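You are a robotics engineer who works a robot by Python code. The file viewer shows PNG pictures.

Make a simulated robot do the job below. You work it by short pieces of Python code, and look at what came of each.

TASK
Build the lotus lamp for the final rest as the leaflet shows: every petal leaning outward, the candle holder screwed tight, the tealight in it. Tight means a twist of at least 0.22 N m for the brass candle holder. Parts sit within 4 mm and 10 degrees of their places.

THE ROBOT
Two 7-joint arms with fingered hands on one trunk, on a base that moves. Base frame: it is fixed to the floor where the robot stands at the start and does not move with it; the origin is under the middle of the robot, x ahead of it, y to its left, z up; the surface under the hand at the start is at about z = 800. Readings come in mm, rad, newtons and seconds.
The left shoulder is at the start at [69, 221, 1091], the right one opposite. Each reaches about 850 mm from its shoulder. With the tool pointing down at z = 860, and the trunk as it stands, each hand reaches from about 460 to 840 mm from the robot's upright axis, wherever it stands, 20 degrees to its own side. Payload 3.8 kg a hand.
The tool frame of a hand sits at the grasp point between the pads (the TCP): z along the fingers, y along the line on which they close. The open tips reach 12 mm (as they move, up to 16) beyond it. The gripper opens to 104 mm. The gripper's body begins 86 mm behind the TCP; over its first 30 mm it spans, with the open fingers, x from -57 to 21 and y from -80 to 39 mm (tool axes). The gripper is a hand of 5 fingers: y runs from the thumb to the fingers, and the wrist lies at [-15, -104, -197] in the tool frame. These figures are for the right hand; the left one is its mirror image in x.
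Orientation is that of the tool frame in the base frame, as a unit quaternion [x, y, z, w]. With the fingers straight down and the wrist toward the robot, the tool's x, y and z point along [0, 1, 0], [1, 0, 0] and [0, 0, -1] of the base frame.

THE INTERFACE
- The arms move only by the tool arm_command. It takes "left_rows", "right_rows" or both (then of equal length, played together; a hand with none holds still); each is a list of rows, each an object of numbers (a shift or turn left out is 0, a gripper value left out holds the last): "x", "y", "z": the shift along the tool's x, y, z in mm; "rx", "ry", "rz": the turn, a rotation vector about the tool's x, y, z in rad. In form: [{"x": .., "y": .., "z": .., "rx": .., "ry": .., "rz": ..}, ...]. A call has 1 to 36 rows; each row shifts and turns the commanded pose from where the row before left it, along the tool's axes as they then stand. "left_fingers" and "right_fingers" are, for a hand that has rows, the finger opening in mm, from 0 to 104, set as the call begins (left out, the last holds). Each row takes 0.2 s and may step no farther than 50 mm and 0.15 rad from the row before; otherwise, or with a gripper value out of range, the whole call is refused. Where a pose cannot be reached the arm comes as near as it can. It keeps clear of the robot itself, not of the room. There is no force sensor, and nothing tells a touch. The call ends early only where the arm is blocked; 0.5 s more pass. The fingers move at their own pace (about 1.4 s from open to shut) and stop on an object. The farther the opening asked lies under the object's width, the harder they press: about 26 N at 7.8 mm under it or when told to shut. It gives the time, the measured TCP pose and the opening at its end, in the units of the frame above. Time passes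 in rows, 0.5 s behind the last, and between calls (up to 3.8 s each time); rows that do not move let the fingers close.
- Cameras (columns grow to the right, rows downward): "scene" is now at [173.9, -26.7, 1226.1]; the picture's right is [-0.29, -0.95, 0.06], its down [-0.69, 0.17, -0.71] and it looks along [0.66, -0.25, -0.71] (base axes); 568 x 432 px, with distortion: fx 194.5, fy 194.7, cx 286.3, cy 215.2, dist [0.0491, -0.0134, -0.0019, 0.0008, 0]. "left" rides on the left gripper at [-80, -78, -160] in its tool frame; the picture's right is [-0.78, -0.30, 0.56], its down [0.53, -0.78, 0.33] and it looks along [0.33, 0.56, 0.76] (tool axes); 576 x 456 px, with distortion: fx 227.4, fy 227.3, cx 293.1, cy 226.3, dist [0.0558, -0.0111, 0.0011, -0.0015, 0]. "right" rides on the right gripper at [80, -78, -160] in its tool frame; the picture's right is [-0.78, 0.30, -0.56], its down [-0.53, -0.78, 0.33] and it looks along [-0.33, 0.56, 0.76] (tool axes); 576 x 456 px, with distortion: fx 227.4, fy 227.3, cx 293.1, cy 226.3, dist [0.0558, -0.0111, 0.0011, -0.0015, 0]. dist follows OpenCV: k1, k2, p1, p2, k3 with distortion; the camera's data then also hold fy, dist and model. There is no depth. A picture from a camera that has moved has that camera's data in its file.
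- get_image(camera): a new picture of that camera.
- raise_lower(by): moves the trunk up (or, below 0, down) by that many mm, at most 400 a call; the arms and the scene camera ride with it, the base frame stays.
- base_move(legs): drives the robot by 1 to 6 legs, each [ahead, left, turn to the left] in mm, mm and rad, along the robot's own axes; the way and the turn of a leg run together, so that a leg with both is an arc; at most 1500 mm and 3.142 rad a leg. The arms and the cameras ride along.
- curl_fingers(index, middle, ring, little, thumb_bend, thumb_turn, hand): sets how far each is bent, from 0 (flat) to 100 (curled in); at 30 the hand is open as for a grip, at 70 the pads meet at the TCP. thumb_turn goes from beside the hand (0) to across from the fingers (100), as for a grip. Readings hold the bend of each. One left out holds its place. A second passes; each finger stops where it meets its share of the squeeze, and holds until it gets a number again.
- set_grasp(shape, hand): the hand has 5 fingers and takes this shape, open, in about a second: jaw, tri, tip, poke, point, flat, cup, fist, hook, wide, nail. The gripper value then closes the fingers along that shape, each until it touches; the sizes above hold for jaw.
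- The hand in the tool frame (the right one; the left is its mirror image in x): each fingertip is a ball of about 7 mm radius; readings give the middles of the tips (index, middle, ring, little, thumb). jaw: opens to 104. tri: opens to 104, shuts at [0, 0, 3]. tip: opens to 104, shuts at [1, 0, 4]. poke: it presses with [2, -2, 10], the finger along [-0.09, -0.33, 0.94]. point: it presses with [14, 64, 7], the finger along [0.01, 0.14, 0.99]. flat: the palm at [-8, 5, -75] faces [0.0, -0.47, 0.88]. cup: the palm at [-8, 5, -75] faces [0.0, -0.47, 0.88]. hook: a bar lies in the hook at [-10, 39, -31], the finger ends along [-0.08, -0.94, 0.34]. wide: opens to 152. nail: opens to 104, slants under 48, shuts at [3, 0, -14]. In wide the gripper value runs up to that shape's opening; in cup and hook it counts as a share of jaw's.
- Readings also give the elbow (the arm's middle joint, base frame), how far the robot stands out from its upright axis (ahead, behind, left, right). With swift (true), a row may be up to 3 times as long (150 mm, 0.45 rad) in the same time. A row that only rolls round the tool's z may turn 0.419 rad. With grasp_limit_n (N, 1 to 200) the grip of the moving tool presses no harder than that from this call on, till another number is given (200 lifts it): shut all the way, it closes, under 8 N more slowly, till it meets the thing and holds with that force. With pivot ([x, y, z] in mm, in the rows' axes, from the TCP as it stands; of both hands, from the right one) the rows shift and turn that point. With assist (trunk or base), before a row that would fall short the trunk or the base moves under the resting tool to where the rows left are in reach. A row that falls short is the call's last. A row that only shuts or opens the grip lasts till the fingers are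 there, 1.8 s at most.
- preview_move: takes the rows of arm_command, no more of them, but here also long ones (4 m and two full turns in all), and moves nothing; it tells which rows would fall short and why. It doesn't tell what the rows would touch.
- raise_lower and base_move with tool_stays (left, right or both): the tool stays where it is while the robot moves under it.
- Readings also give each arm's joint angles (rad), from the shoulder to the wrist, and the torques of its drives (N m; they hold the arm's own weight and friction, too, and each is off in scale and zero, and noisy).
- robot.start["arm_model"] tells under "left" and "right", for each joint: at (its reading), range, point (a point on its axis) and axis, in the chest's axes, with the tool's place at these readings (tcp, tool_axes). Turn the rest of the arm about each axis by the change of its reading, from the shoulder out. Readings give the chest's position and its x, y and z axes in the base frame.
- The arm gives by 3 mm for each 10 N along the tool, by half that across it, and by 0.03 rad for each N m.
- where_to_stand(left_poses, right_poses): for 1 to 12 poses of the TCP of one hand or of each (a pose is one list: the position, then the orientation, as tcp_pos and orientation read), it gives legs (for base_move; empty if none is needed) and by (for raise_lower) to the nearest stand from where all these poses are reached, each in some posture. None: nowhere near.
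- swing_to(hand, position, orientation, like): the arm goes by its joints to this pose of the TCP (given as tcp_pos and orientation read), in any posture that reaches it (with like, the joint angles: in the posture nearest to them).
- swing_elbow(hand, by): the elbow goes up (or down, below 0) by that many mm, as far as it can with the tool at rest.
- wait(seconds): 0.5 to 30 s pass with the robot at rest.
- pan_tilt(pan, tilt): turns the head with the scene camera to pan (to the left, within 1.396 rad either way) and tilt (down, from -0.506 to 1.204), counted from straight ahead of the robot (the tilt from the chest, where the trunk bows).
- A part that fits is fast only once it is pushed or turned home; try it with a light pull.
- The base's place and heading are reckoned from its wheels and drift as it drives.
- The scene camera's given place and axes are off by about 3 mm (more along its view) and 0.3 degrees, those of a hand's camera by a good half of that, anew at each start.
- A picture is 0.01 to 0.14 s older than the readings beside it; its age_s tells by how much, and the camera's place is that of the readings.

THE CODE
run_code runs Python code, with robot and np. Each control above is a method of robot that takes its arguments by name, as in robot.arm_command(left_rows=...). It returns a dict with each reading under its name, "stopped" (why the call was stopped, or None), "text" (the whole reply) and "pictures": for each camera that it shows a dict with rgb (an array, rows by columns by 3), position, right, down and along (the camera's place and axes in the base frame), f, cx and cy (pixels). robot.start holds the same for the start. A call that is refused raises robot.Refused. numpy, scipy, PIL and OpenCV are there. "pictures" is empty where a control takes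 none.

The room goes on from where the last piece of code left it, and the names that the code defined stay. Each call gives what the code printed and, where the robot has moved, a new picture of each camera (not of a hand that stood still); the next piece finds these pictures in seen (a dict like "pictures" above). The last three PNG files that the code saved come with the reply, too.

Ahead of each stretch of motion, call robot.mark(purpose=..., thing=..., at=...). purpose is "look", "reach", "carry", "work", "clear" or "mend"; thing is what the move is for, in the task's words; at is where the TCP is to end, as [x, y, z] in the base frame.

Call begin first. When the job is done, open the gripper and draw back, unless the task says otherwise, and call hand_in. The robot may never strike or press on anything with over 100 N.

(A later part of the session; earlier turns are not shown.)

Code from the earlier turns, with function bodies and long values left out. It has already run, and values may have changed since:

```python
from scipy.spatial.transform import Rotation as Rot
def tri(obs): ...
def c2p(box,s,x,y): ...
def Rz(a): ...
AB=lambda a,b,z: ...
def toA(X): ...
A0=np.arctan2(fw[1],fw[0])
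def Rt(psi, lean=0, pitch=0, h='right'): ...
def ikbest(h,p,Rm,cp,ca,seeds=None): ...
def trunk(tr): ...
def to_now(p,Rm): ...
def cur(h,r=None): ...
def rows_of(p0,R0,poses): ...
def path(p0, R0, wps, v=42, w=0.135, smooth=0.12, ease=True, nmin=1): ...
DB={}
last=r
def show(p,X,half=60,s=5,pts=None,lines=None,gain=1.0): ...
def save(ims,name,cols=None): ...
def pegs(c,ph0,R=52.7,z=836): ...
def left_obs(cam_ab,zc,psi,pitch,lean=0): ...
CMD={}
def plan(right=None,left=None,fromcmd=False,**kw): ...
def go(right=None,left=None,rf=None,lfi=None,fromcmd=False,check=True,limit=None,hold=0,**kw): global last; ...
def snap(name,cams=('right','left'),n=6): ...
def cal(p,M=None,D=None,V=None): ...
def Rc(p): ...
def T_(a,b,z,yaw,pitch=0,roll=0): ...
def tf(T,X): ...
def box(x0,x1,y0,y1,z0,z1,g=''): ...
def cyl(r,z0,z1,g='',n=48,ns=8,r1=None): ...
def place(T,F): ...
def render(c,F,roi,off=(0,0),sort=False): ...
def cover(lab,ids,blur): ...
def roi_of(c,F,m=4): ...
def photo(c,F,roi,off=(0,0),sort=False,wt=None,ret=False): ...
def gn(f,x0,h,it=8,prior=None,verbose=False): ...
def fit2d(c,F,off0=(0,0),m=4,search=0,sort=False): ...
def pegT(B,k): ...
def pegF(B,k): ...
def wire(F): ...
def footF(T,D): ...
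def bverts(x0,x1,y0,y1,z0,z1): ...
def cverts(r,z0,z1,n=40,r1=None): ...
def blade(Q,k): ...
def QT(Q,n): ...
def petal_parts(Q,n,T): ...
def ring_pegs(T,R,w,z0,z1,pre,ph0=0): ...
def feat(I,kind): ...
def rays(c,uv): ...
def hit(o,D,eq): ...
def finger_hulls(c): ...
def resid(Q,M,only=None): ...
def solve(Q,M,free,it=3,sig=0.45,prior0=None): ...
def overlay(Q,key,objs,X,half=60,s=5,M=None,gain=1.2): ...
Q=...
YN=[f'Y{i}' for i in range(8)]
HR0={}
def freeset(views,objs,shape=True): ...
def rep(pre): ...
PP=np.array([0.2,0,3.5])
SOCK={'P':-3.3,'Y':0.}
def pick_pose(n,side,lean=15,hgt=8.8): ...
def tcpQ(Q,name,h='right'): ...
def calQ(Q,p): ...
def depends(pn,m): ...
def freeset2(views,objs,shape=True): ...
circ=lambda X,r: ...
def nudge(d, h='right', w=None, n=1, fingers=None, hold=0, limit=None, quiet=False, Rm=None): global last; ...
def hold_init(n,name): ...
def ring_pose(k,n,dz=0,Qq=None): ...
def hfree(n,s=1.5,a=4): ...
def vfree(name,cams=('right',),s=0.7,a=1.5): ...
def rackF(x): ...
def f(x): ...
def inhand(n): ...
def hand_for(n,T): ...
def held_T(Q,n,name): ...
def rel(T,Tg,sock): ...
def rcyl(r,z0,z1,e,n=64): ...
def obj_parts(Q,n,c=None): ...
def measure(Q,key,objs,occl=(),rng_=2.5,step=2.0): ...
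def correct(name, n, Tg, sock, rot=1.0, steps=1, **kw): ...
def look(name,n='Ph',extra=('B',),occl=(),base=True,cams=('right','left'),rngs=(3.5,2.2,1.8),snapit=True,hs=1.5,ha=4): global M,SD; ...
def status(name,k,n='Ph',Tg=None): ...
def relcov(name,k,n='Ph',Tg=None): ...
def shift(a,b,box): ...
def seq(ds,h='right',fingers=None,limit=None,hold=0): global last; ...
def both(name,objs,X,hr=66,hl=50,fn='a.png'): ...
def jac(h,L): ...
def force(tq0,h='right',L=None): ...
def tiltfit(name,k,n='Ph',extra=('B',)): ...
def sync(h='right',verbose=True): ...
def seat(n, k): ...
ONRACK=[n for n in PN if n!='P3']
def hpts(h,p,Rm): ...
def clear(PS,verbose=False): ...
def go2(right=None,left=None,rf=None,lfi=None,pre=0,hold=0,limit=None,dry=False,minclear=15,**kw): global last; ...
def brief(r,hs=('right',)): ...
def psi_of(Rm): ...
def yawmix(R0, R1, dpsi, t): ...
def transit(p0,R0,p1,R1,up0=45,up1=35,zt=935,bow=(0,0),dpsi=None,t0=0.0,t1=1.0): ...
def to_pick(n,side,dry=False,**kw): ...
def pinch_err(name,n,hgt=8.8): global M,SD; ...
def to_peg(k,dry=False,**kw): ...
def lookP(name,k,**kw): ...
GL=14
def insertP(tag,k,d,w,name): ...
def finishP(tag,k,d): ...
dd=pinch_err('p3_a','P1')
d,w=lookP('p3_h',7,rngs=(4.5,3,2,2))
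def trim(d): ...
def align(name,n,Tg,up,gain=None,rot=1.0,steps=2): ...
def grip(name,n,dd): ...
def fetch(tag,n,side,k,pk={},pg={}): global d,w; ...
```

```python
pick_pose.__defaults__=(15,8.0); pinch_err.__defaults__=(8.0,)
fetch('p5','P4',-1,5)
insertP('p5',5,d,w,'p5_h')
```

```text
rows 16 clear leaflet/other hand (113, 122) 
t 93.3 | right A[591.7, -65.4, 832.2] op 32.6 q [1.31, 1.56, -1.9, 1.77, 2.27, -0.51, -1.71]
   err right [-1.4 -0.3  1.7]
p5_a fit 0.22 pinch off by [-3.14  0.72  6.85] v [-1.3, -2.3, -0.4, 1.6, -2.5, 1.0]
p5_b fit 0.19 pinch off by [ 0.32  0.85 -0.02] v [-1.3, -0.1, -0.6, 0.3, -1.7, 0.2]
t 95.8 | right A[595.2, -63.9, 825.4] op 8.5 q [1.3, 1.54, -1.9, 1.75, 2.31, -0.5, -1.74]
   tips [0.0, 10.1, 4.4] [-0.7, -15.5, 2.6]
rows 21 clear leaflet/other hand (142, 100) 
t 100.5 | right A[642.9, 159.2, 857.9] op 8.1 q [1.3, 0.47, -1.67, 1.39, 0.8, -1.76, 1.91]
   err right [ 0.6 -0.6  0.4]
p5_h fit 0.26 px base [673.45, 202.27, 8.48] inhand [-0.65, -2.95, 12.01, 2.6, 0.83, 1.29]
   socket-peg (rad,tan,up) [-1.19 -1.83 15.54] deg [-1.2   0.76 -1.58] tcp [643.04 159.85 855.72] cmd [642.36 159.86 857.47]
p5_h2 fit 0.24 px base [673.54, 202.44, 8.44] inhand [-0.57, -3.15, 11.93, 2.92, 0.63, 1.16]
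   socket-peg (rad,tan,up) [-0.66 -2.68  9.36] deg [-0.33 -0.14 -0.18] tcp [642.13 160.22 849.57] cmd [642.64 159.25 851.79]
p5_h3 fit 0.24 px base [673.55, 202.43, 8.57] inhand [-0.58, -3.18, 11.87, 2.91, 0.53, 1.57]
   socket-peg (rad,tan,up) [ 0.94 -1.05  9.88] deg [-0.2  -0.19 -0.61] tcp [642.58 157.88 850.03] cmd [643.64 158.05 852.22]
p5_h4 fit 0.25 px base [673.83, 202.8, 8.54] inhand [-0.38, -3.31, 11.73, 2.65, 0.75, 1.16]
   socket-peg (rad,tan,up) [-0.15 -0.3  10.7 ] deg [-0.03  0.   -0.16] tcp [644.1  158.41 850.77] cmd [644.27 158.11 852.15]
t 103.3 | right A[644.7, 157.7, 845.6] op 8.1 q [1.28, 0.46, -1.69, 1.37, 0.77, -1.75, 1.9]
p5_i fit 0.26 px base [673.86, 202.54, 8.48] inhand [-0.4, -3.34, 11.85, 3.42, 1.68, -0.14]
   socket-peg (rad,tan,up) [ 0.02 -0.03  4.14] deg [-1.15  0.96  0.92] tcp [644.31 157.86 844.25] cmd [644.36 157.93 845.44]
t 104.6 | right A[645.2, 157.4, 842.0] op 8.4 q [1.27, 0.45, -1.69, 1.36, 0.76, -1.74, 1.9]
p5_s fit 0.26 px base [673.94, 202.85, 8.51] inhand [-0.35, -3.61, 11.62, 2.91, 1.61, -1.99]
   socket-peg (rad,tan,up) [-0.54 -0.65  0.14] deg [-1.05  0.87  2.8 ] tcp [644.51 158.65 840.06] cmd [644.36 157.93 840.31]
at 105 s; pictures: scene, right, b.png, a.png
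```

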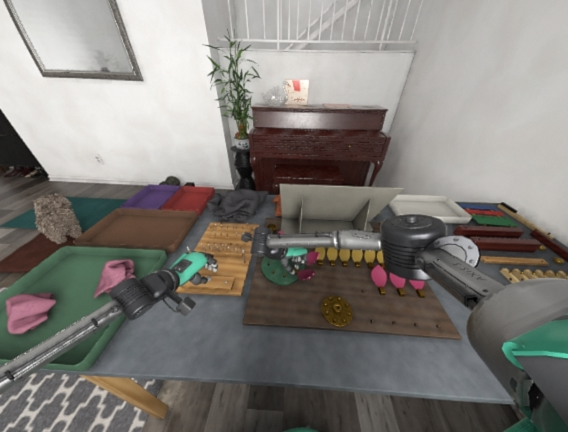

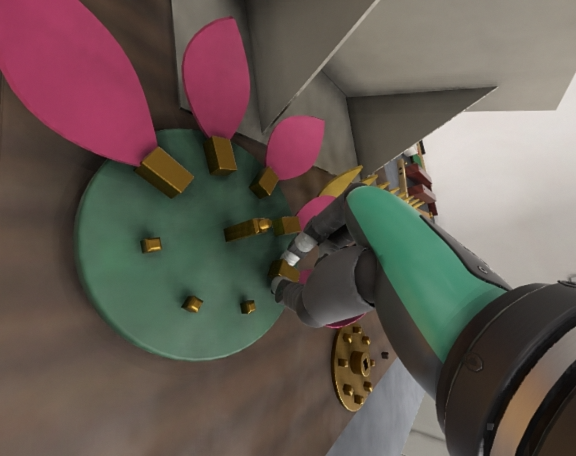

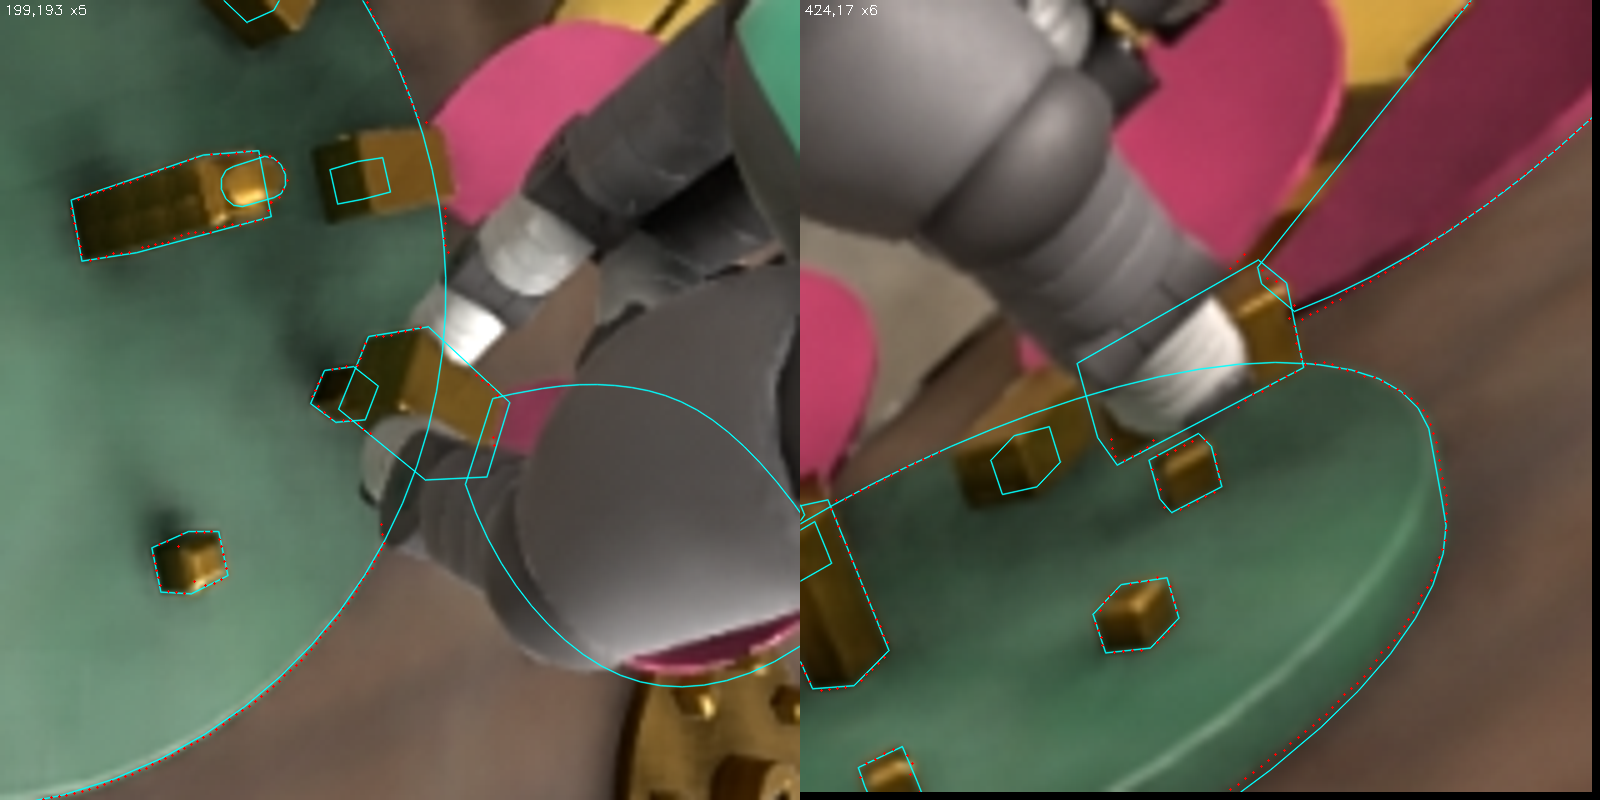

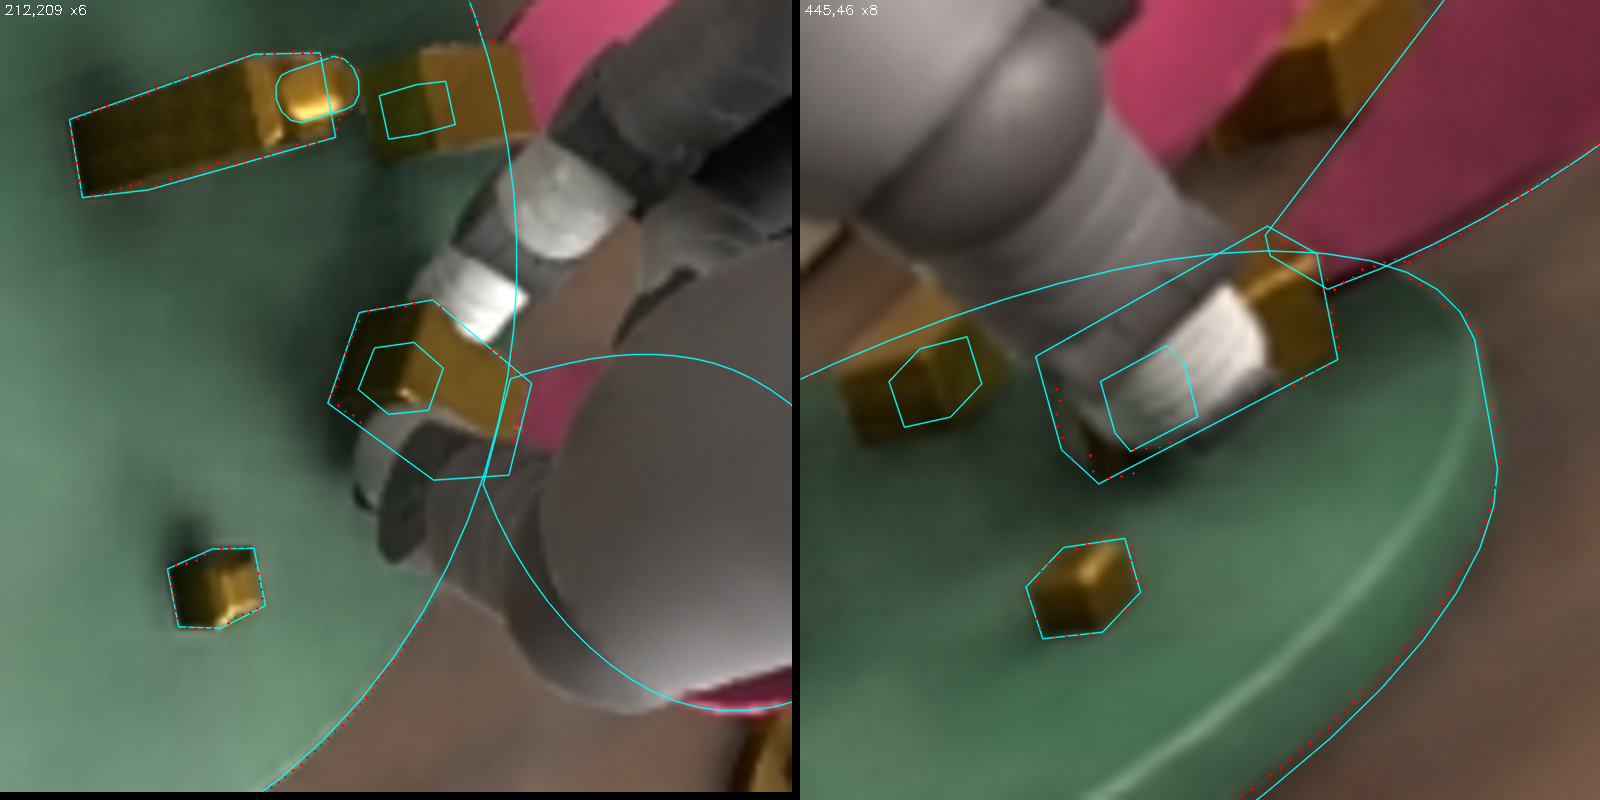

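```python
def trim(d):
    d=np.array(d,float); m=np.hypot(d[0],d[1])
    if m>1e-6: d[:2]*=max(m-0.7,0.6*m)/m
    return d
fetch('p6','P5',1,2)
insertP('p6',2,d,w,'p6_h')
```

```text
rows 13 clear leaflet/other hand (71, 98) 
t 108.5 | right A[593.8, -124.5, 828.5] op 31.9 q [1.36, 1.1, -1.88, 1.55, 1.2, -1.69, 2.4]
   err right [-1.8  0.5 -2. ]
p6_a fit 0.21 pinch off by [-1.95  0.24  3.73] v [-0.6, -0.2, 0.6, 1.1, -1.2, -1.6]
p6_b fit 0.20 pinch off by [ 0.86 -0.65 -0.05] v [0.1, 0.8, -0.2, 0.2, -1.1, -1.1]
t 110.9 | right A[596.9, -127.3, 825.4] op 11.4 q [1.35, 1.09, -1.87, 1.53, 1.2, -1.68, 2.39]
   tips [0.9, 10.9, 4.2] [-0.8, -14.9, 2.7]
rows 17 clear leaflet/other hand (72, 30) 
t 114.8 | right A[666.3, 256.0, 855.9] op 11.0 q [1.47, 0.36, -1.94, 1.4, 0.75, -1.27, 1.48]
   err right [ 0.2 -1.  -1.5]
p6_h fit 0.29 px base [673.86, 202.53, 8.25] inhand [4.68, -1.15, 11.28, 0.81, -4.25, -0.96]
   socket-peg (rad,tan,up) [-0.61  0.09 13.78] deg [0.17 4.53 1.29] tcp [666.75 257.07 854.33] cmd [666.11 257.   857.43]
p6_h2 fit 0.25 px base [673.77, 202.66, 8.14] inhand [4.65, -1.37, 11.19, -0.21, -5.37, -0.4]
   socket-peg (rad,tan,up) [ 0.43  0.08 11.98] deg [-1.31  0.98 -0.26] tcp [666.98 257.3  852.55] cmd [666.26 256.42 853.63]
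t 116.8 | right A[666.7, 255.5, 843.7] op 12.1 q [1.44, 0.4, -1.92, 1.41, 0.71, -1.21, 1.54]
p6_i fit 0.25 px base [674.22, 201.88, 8.12] inhand [4.84, -1.37, 10.92, -0.35, -4.08, -0.36]
   socket-peg (rad,tan,up) [-0.09 -0.17  2.31] deg [-1.44 -0.26 -0.15] tcp [667.82 255.8  842.74] cmd [666.35 256.17 845.65]
t 118.3 | right A[665.9, 256.8, 840.3] op 12.2 q [1.44, 0.4, -1.92, 1.4, 0.71, -1.21, 1.54]
p6_s fit 0.23 px base [674.14, 201.86, 8.09] inhand [4.21, -0.9, 10.83, 1.07, -4.54, -1.12]
   socket-peg (rad,tan,up) [ 1.15  0.23 -0.15] deg [0.09 0.22 0.19] tcp [666.61 257.5  840.04] cmd [666.35 256.17 842.34]
at 118 s; pictures: scene, right, b.png, a.png
```

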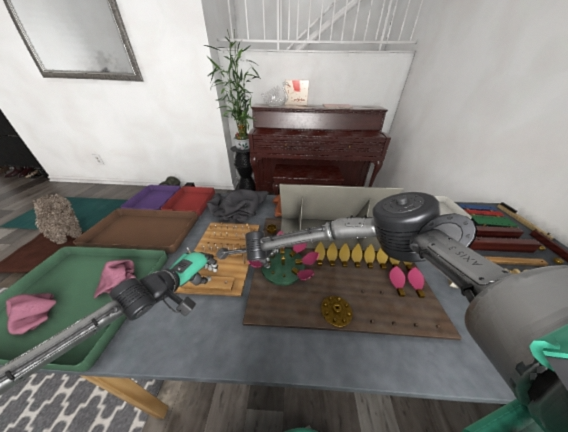

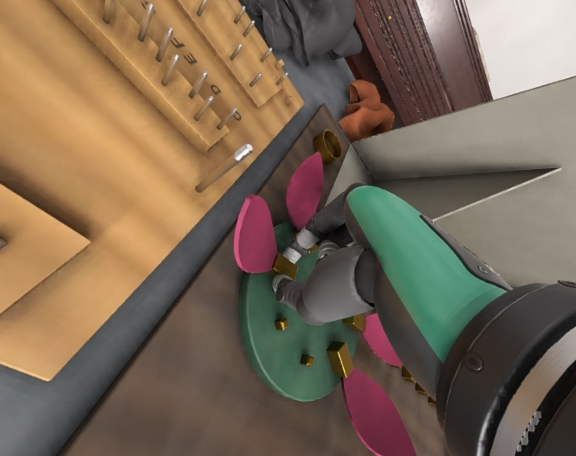

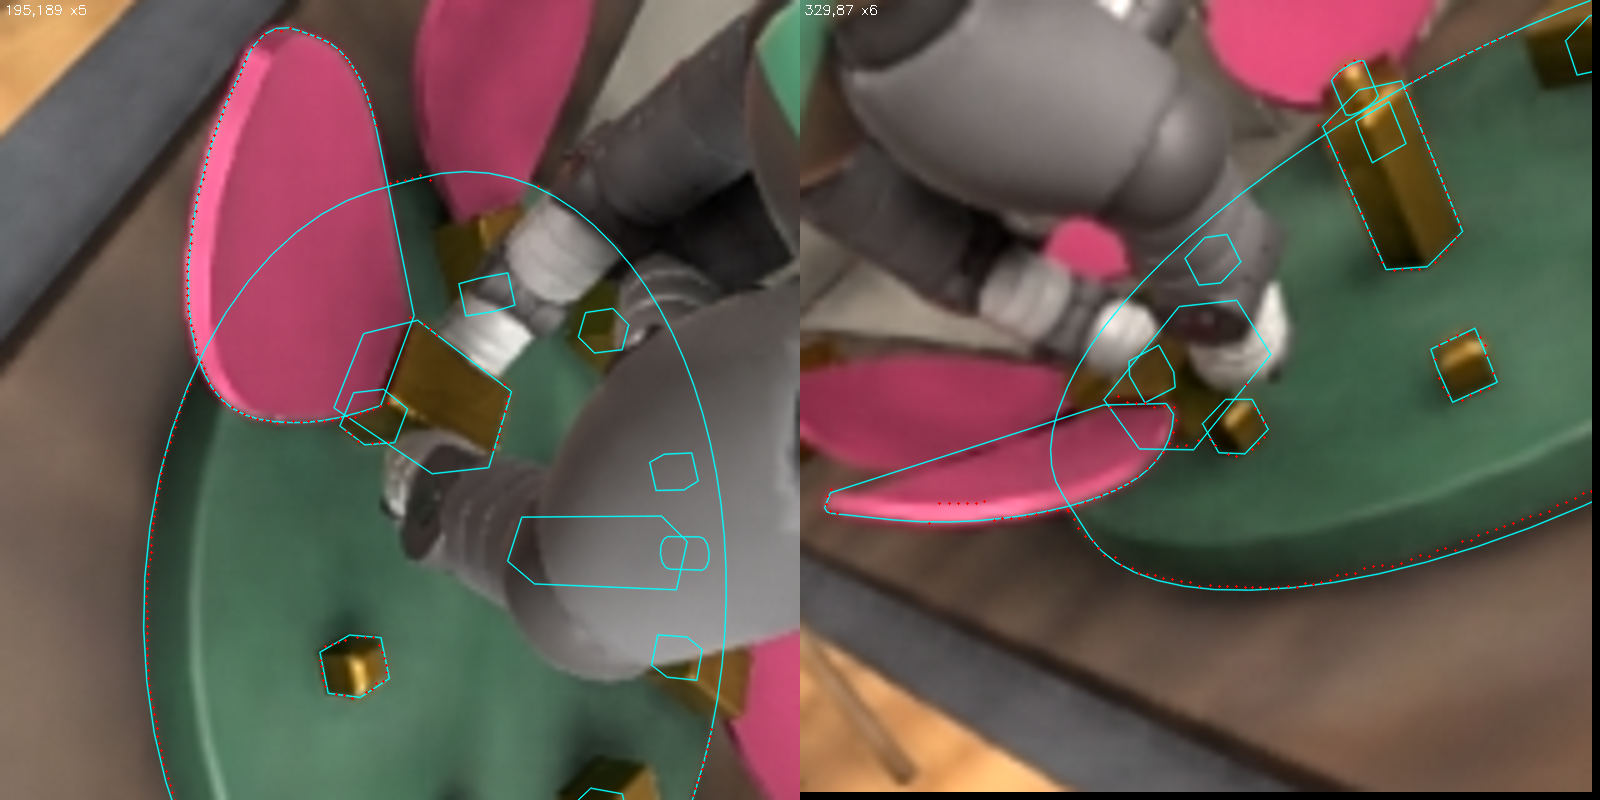

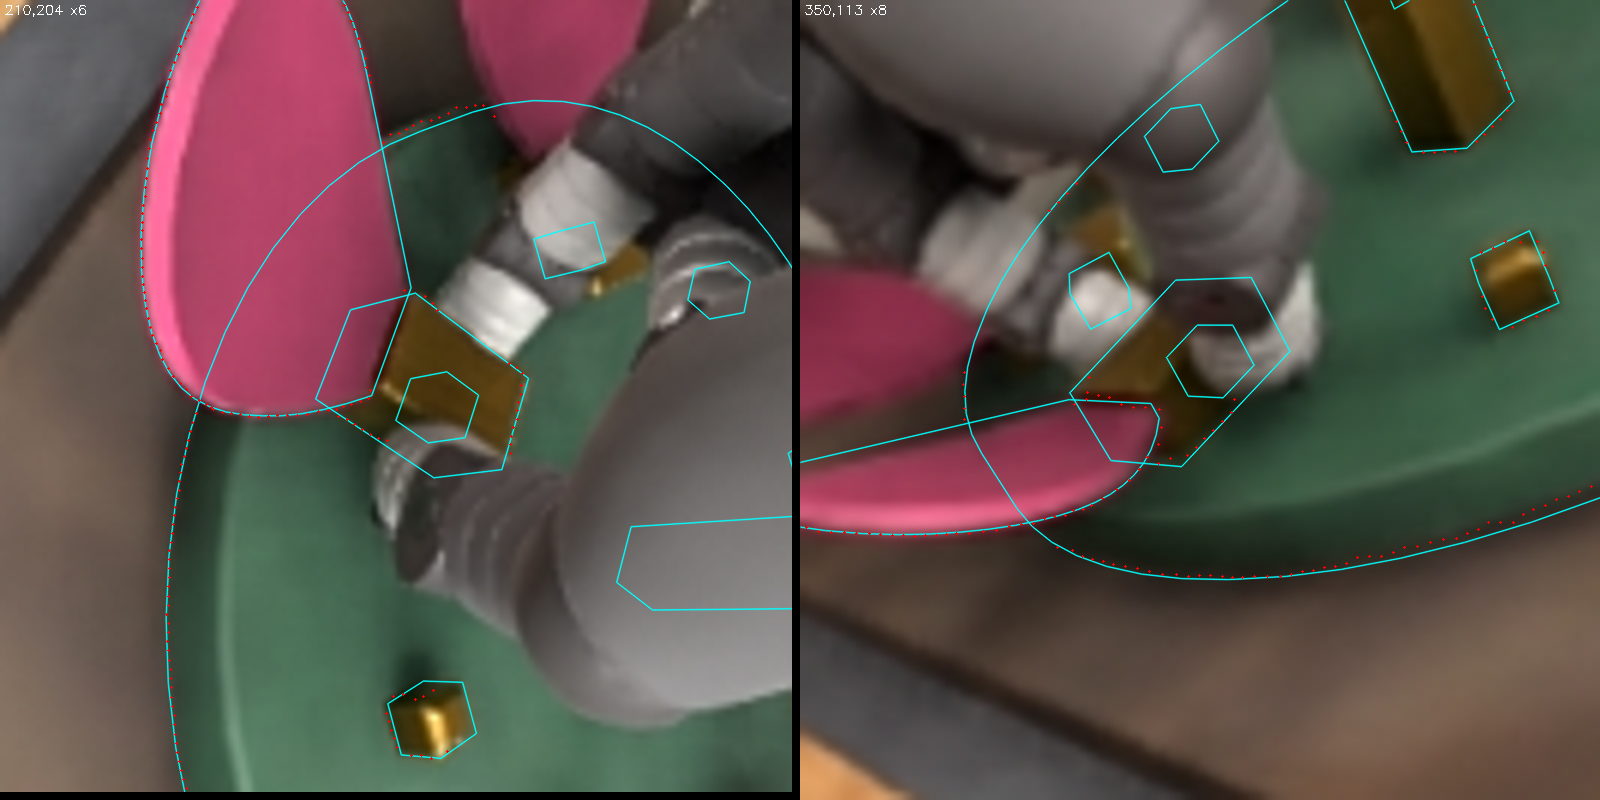

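```python
# test the place pose before taking the petal
Tg=ring_pose(4,'Ph',17); Rm=Rt(8.3+180+90,15); pp=tf(Tg,[SOCK['P'],0,8])-Rm@PP
print(ikbest('right',pp,Rm,np.array(last['chest position']),np.array(last['chest axes']),seeds=[last['right_joint angles'],[1.3,.3,-1.7,1.,0.9,-1.7,2.4]]))
p1,R1=pick_pose('P6',-1)
W=transit(*CMD['right'],p1,R1,up1=55); W2=transit(p1,R1,pp,Rm,up0=60,up1=45,zt=945,dpsi=-173)
print(robot.preview_move(right_rows=rows_of(*CMD['right'],W+W2))['text'])
```

```text
(np.float64(0.24533526932161953), array([ 1.50043388,  0.10298202, -2.08602391,  0.820088  ,  1.6390917 ,
       -1.76179473,  2.41661775]))
every row is in reach
right fingertips at the last pose, as now bent (base frame): [[650.0, -20.0, 853.0], [659.0, -7.0, 916.0], [646.0, -2.0, 927.0], [636.0, 0.0, 934.0], [654.0, 5.0, 855.0]]
at 118 s; pictures: scene
```

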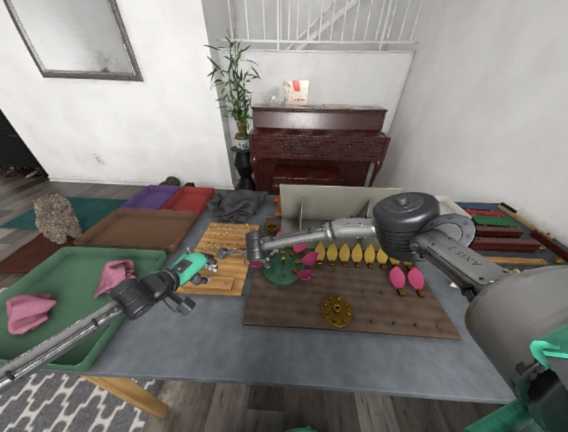

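```python
fetch('p7','P6',-1,4)
insertP('p7',4,d,w,'p7_h')
```

```text
rows 17 clear leaflet/other hand (121, 44) 
t 123.0 | right A[595.5, -183.8, 830.6] op 31.9 q [1.72, 1.66, -2.32, 1.51, 2.52, -0.77, -2.11]
   err right [0.2 1.9 0.1]
p7_a fit 0.26 pinch off by [-0.37  2.26  4.68] v [-1.0, -0.8, 0.1, 1.0, -0.9, -0.0]
p7_b fit 0.26 pinch off by [-0.2   1.11  0.13] v [-1.6, -0.3, -0.6, 0.1, -1.1, 0.4]
t 125.4 | right A[597.3, -186.2, 826.5] op 10.3 q [1.72, 1.65, -2.34, 1.5, 2.55, -0.76, -2.13]
   tips [4.4, 10.6, 3.6] [0.7, -12.8, 3.9]
rows 27 clear leaflet/other hand (80, 108) 
t 131.3 | right A[621.9, 194.8, 856.3] op 0.0 q [1.43, 0.1, -1.94, 0.78, 1.49, -1.83, 2.4]
   err right [-0.8  0.5 -1.3]
p7_h fit 0.24 px base [673.88, 202.48, 8.38] inhand [-1.77, -0.36, 11.7, 3.13, -4.18, 0.37]
   socket-peg (rad,tan,up) [ 0.49 -0.18 14.8 ] deg [-1.92 -4.57 -1.1 ] tcp [621.65 194.84 854.71] cmd [622.66 194.25 857.61]
p7_h2 fit 0.26 px base [673.83, 202.8, 8.52] inhand [-1.54, -0.49, 11.85, 2.73, -4.7, 0.74]
   socket-peg (rad,tan,up) [-2.13  1.03 10.37] deg [ 0.26 -0.47 -0.53] tcp [623.26 194.29 850.53] cmd [622.03 194.42 852.63]
p7_h3 fit 0.26 px base [674.11, 202.81, 8.59] inhand [-1.65, -0.12, 11.71, 3.28, -4.34, 1.14]
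   socket-peg (rad,tan,up) [ 0.33 -0.37 11.08] deg [-0.25 -0.14 -1.09] tcp [620.94 195.66 851.04] cmd [620.44 194.92 852.05]
t 133.6 | right A[621.0, 195.2, 846.3] op 0.0 q [1.43, 0.12, -1.96, 0.86, 1.44, -1.8, 2.5]
p7_i fit 0.25 px base [674.22, 202.88, 8.49] inhand [-1.94, 0.15, 11.5, 3.84, -2.79, 2.21]
   socket-peg (rad,tan,up) [0.49 0.58 5.84] deg [-0.4   1.41 -2.22] tcp [621.21 195.26 845.41] cmd [620.67 194.73 844.97]
p7_i2 fit 0.25 px base [674.25, 202.52, 8.54] inhand [-1.86, 0.47, 11.46, 4.27, -2.08, 3.8]
   socket-peg (rad,tan,up) [0.4  0.38 6.03] deg [-0.18  1.25 -1.87] tcp [621.27 195.57 845.5 ] cmd [621.11 195.21 844.97]
p7_i3 fit 0.28 px base [674.02, 202.78, 8.54] inhand [-1.77, 0.3, 11.58, 3.9, -1.77, 4.36]
   socket-peg (rad,tan,up) [0.34 0.44 6.03] deg [ 0.38  0.32 -0.41] tcp [621.27 195.67 845.61] cmd [621.48 195.53 844.96]
Traceback (most recent call last):
  File "code75", line 3, in <module>
    insertP('p7',4,d,w,'p7_h')
    ~~~~~~~^^^^^^^^^^^^^^^^^^^
  File "code69", line 25, in insertP
    if d[2]>5.6: raise RuntimeError('not entered')
                 ^^^^^^^^^^^^^^^^^^^^^^^^^^^^^^^^^
RuntimeError: not entered
at 135 s; pictures: scene, right, b.png
```

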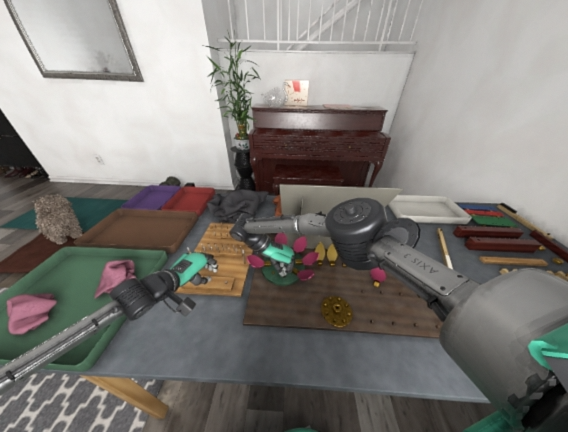

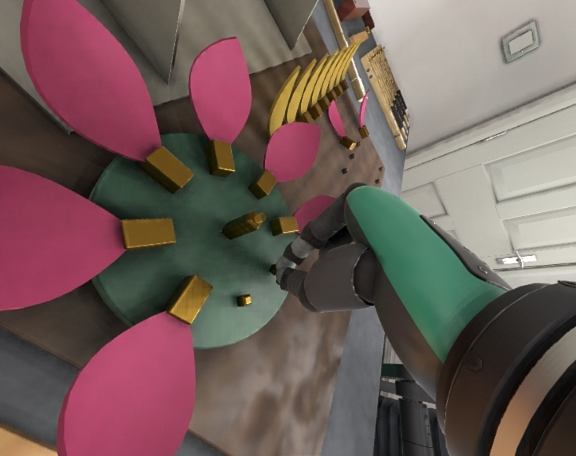

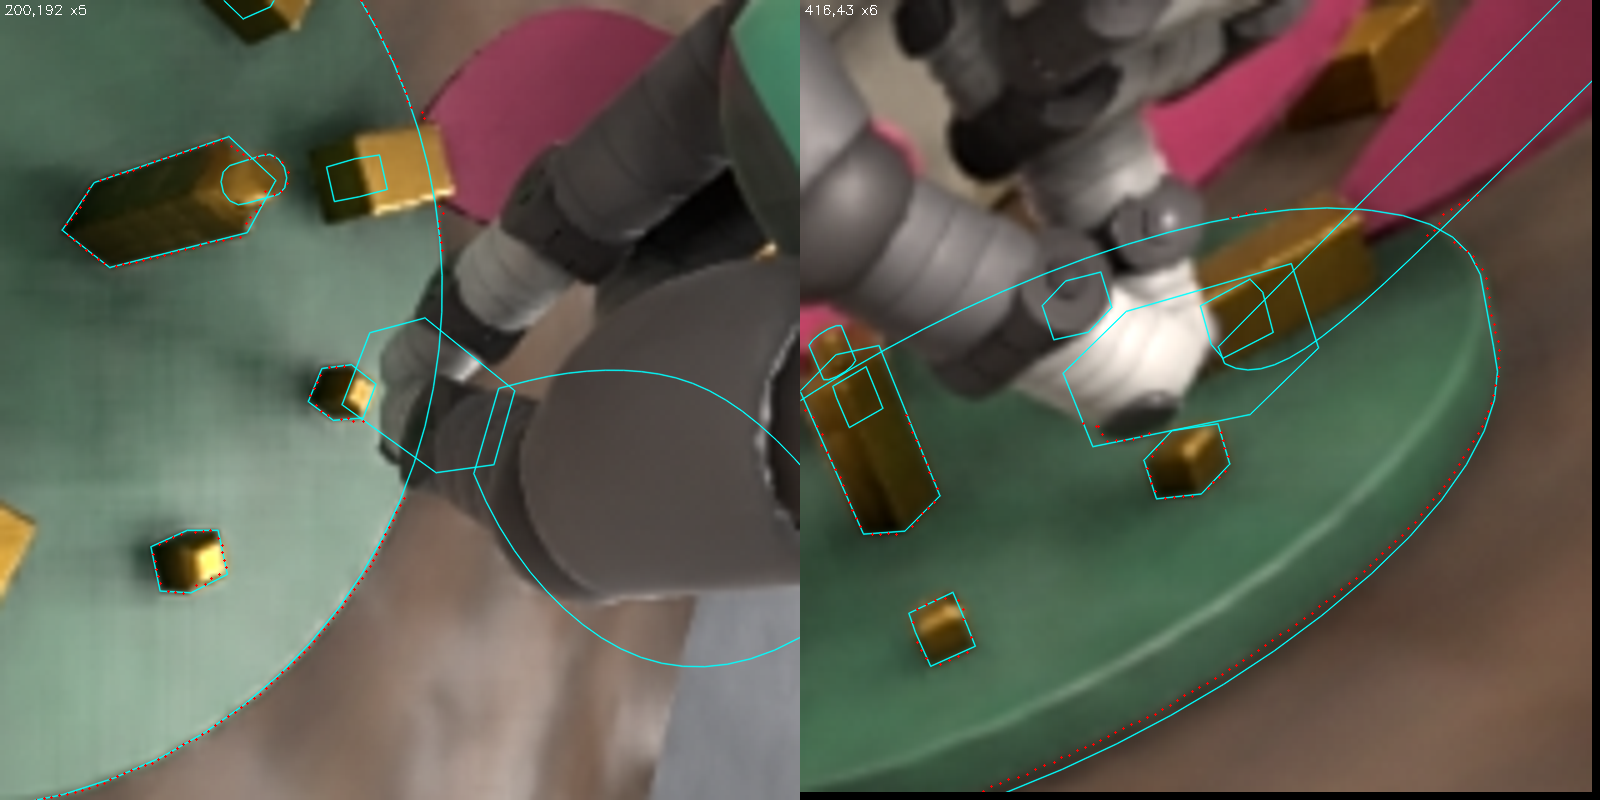

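```python
snap('p7_x',('right','scene'))
print(last['right_fingertips'])
save([overlay(Q,('p7_b','right'),['P6','P7'],(295,285),66,6),overlay(Q,('p7_x','right'),['P6','P7'],AB(620,-200,830),40,10),overlay(Q,('p7_x','scene'),['P6','P7'],AB(620,-200,830),33,12),overlay(Q,('p7_h','right'),['P6','P7'],AB(620,-200,830),40,10)],'a.png',2)
```

```text
[[2.5, 2.9, 4.3], [-8.9, -1.7, -59.3], [-25.1, -4.3, -65.1], [-37.7, -6.0, -71.5], [-0.7, -4.7, 1.7]]
at 135 s; pictures: a.png
```

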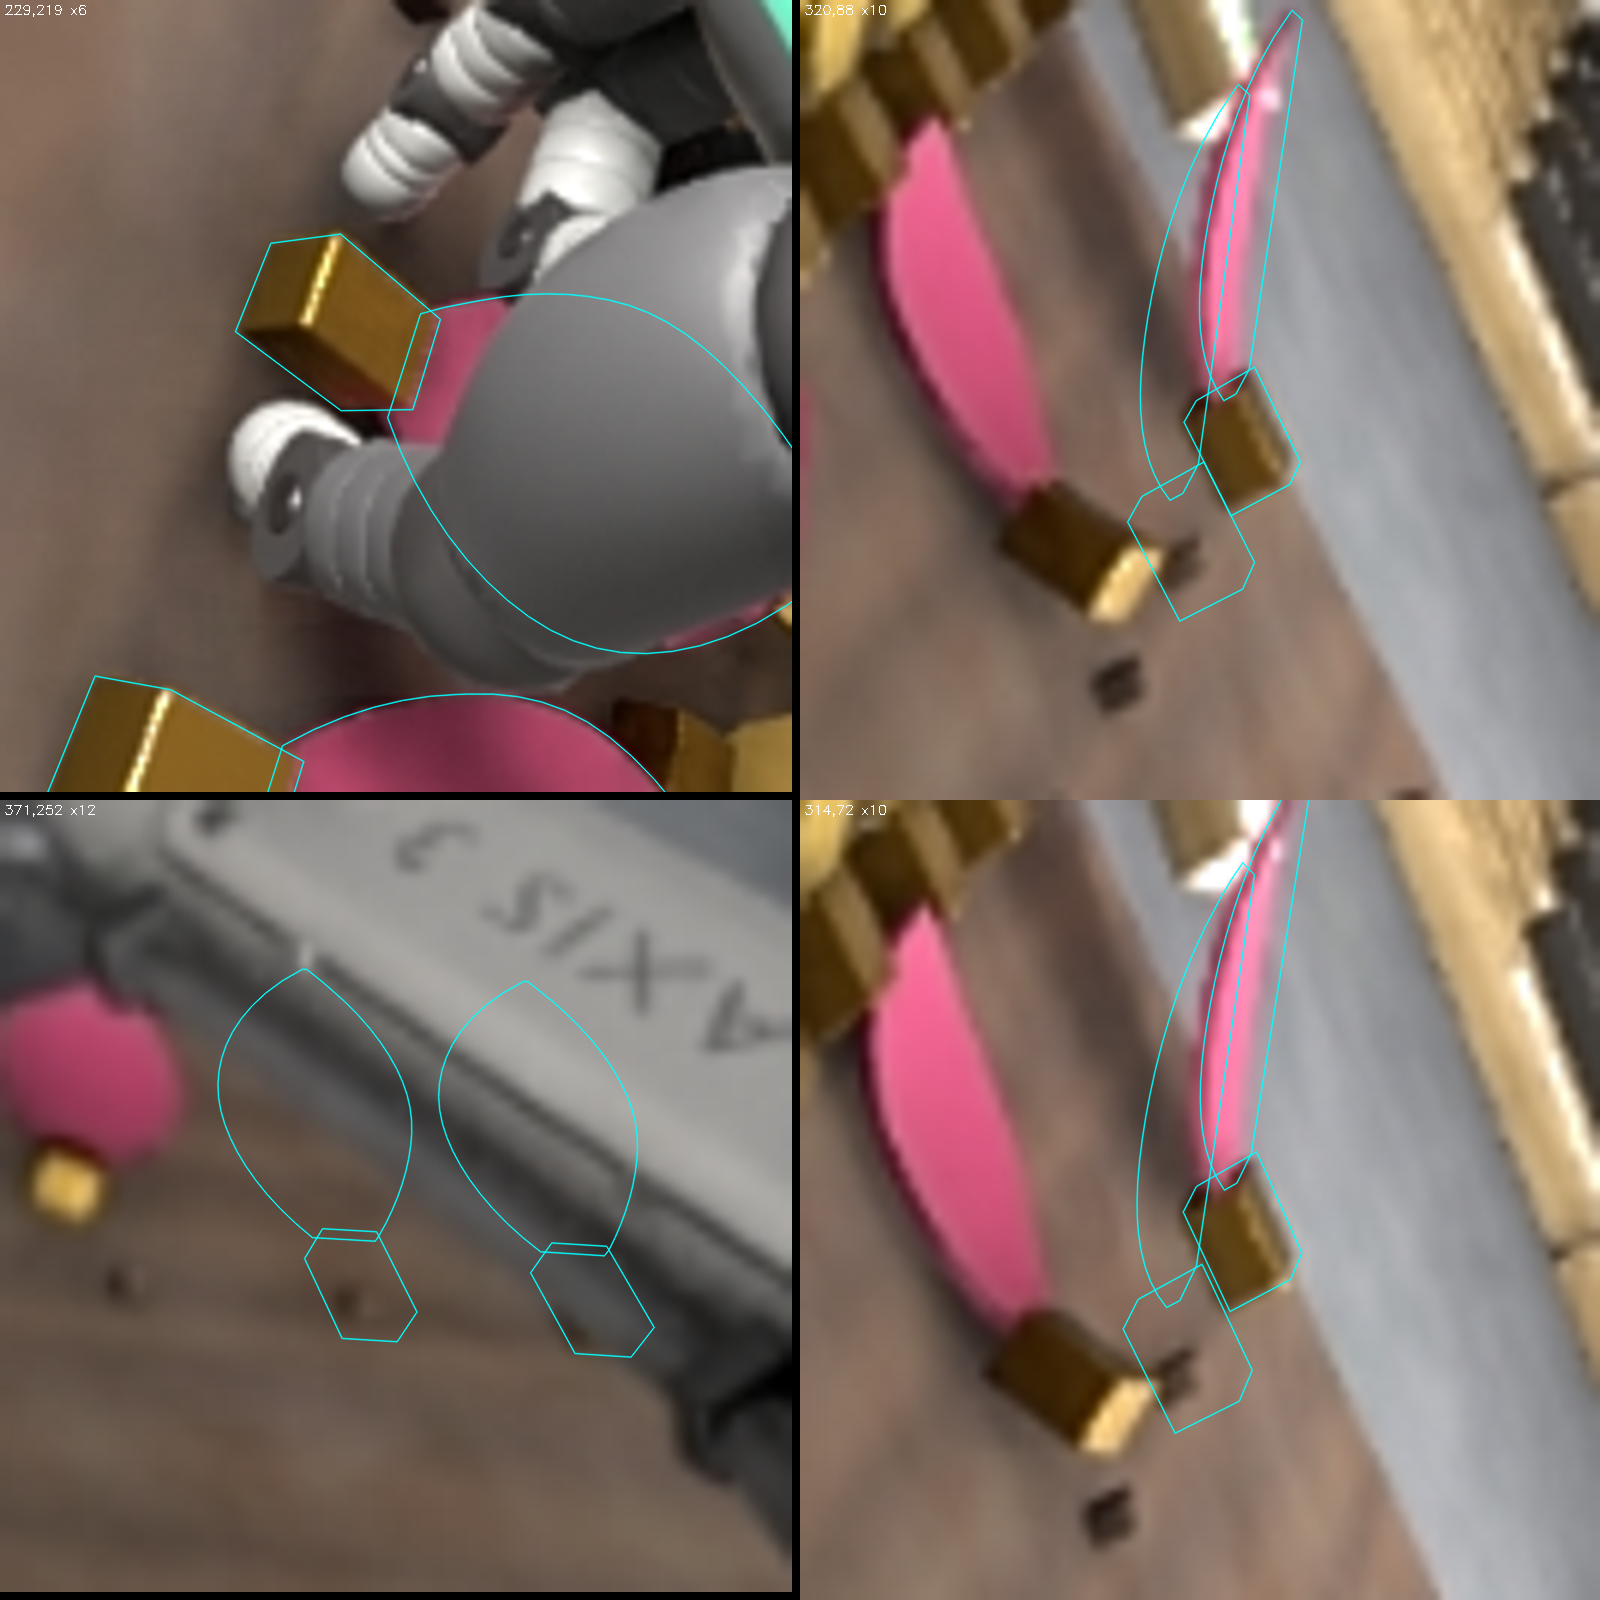

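```python
c=calQ(Q,DB['p7_x','right']); cs=calQ(Q,DB['p7_x','scene'])
X,e=tri([(c,)+c2p((320,88),10,325,585),(cs,)+c2p((371,252),12,68,1188-800)]); print(toA(X),e)
X,e=tri([(c,)+c2p((320,88),10,135,120),(cs,)+c2p((371,252),12,85,983-800)]); print(toA(X),e)
Q.update({'Pf.a':toA(X)[0]-80,'Pf.b':-120,'Pf.z':819,'Pf.yaw':0,'Pf.pitch':25,'Pf.roll':0})
X=toA(tri([(c,)+c2p((320,88),10,325,585),(cs,)+c2p((371,252),12,68,388)])[0]); Q['Pf.a']=X[0]+8; Q['Pf.b']=X[1]
for k in range(6): Q[f'v.p7_x.right.{k}']=Q[f'v.p7_i3.right.{k}']
F={'Pf.a':8,'Pf.b':8,'Pf.z':4,'Pf.yaw':15,'Pf.pitch':10,'Pf.roll':10}
for rg in (5,4,3,2,2):
    M=measure(Q,('p7_x','right'),['Pf'],rng_=rg,step=1.5)+measure(Q,('p7_h','right'),['Pf'],rng_=rg,step=1.5)+measure(Q,('p7_x','scene'),['Pf'],rng_=min(rg,2.5),step=1.5); e,SD=solve(Q,M,F)
print(e); rep('Pf')
D=obj_parts(Q,'Pf'); print({k:(toA(v[0]).min(0).round(1),toA(v[0]).max(0).round(1)) for k,v in D.items()})
save([overlay(Q,('p7_x','right'),['Pf','P7']+YN,AB(690,-100,830),66,6,M),overlay(Q,('p7_x','scene'),['Pf']+YN,AB(640,-110,830),33,12,M)],'a.png')
```

```text
[ 615.71457 -111.82845  830.7    ] [[0.0, -0.0], [-0.0, 0.0]]
[ 695.60005 -143.47363  825.1    ] [[-0.5, 1.5], [0.2, -0.6]]
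0.29001299144871484
{'Pf.a': (620.81, 0.52), 'Pf.b': (-113.81, 1.15), 'Pf.z': (817.75, 0.61), 'Pf.yaw': (-23.9, 1.63), 'Pf.pitch': (32.81, 0.73), 'Pf.roll': (6.2, 1.87)}
{'Pff': (array([ 608.5, -128.5,  810.7]), array([ 639.4, -103.5,  836.5])), 'Pfb': (array([ 630.4, -162.5,  811.7]), array([ 697.7, -110.3,  824.1]))}
at 135 s; pictures: a.png
```

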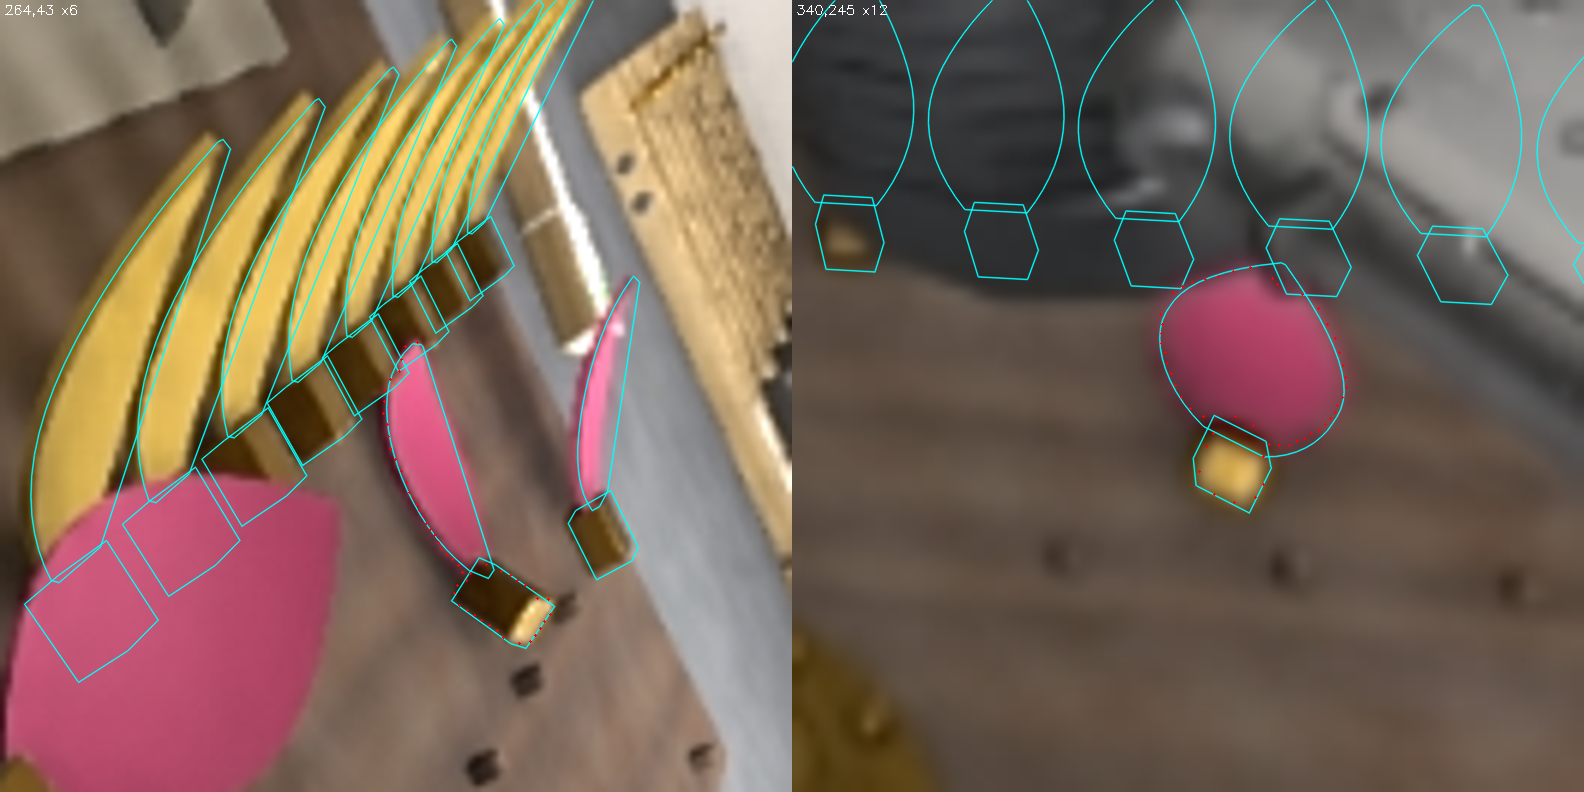

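```python
GX=-1.0
def pose_on(n,side,lean=15,hgt=8.0):
    T=QT(Q,n); Rrel=Rz(-A0)@Rt(-90*side,lean); Rm=T[1]@Rrel; return tf(T,[GX,0,hgt])-Rm@PP,Rm
Q['Pf.roll']=2; Q['Pf.z']=820; Q['Pf.yaw']=-20
p1,R1=pose_on('Pf',-1,20); print(psi_of(R1),toA(p1))
robot.mark(purpose="mend",thing="pink petal",at=p1.tolist())
go2(transit(*CMD['right'],p1+[0,0,22],R1,up0=55,up1=45,dpsi=psi_of(R1)-psi_of(CMD['right'][1])),rf=36)
snap('p7_r',('right','scene'))
save([overlay(Q,('p7_r','right'),['Pf','P7']+YN,(285,290),100,4),overlay(Q,('p7_r','scene'),['Pf']+YN,AB(640,-110,830),50,8)],'a.png')
```

```text
68.9158698677021 [ 624.86183514 -115.70567043  830.62806987]
rows 23 clear leaflet/other hand (101, 99) 
t 140.2 | right A[624.9, -113.8, 852.7] op 35.1 q [1.54, 1.4, -2.11, 1.33, 2.6, -0.92, -1.41]
   err right [0.  1.9 0.1]
at 140 s; pictures: scene, right, a.png
```

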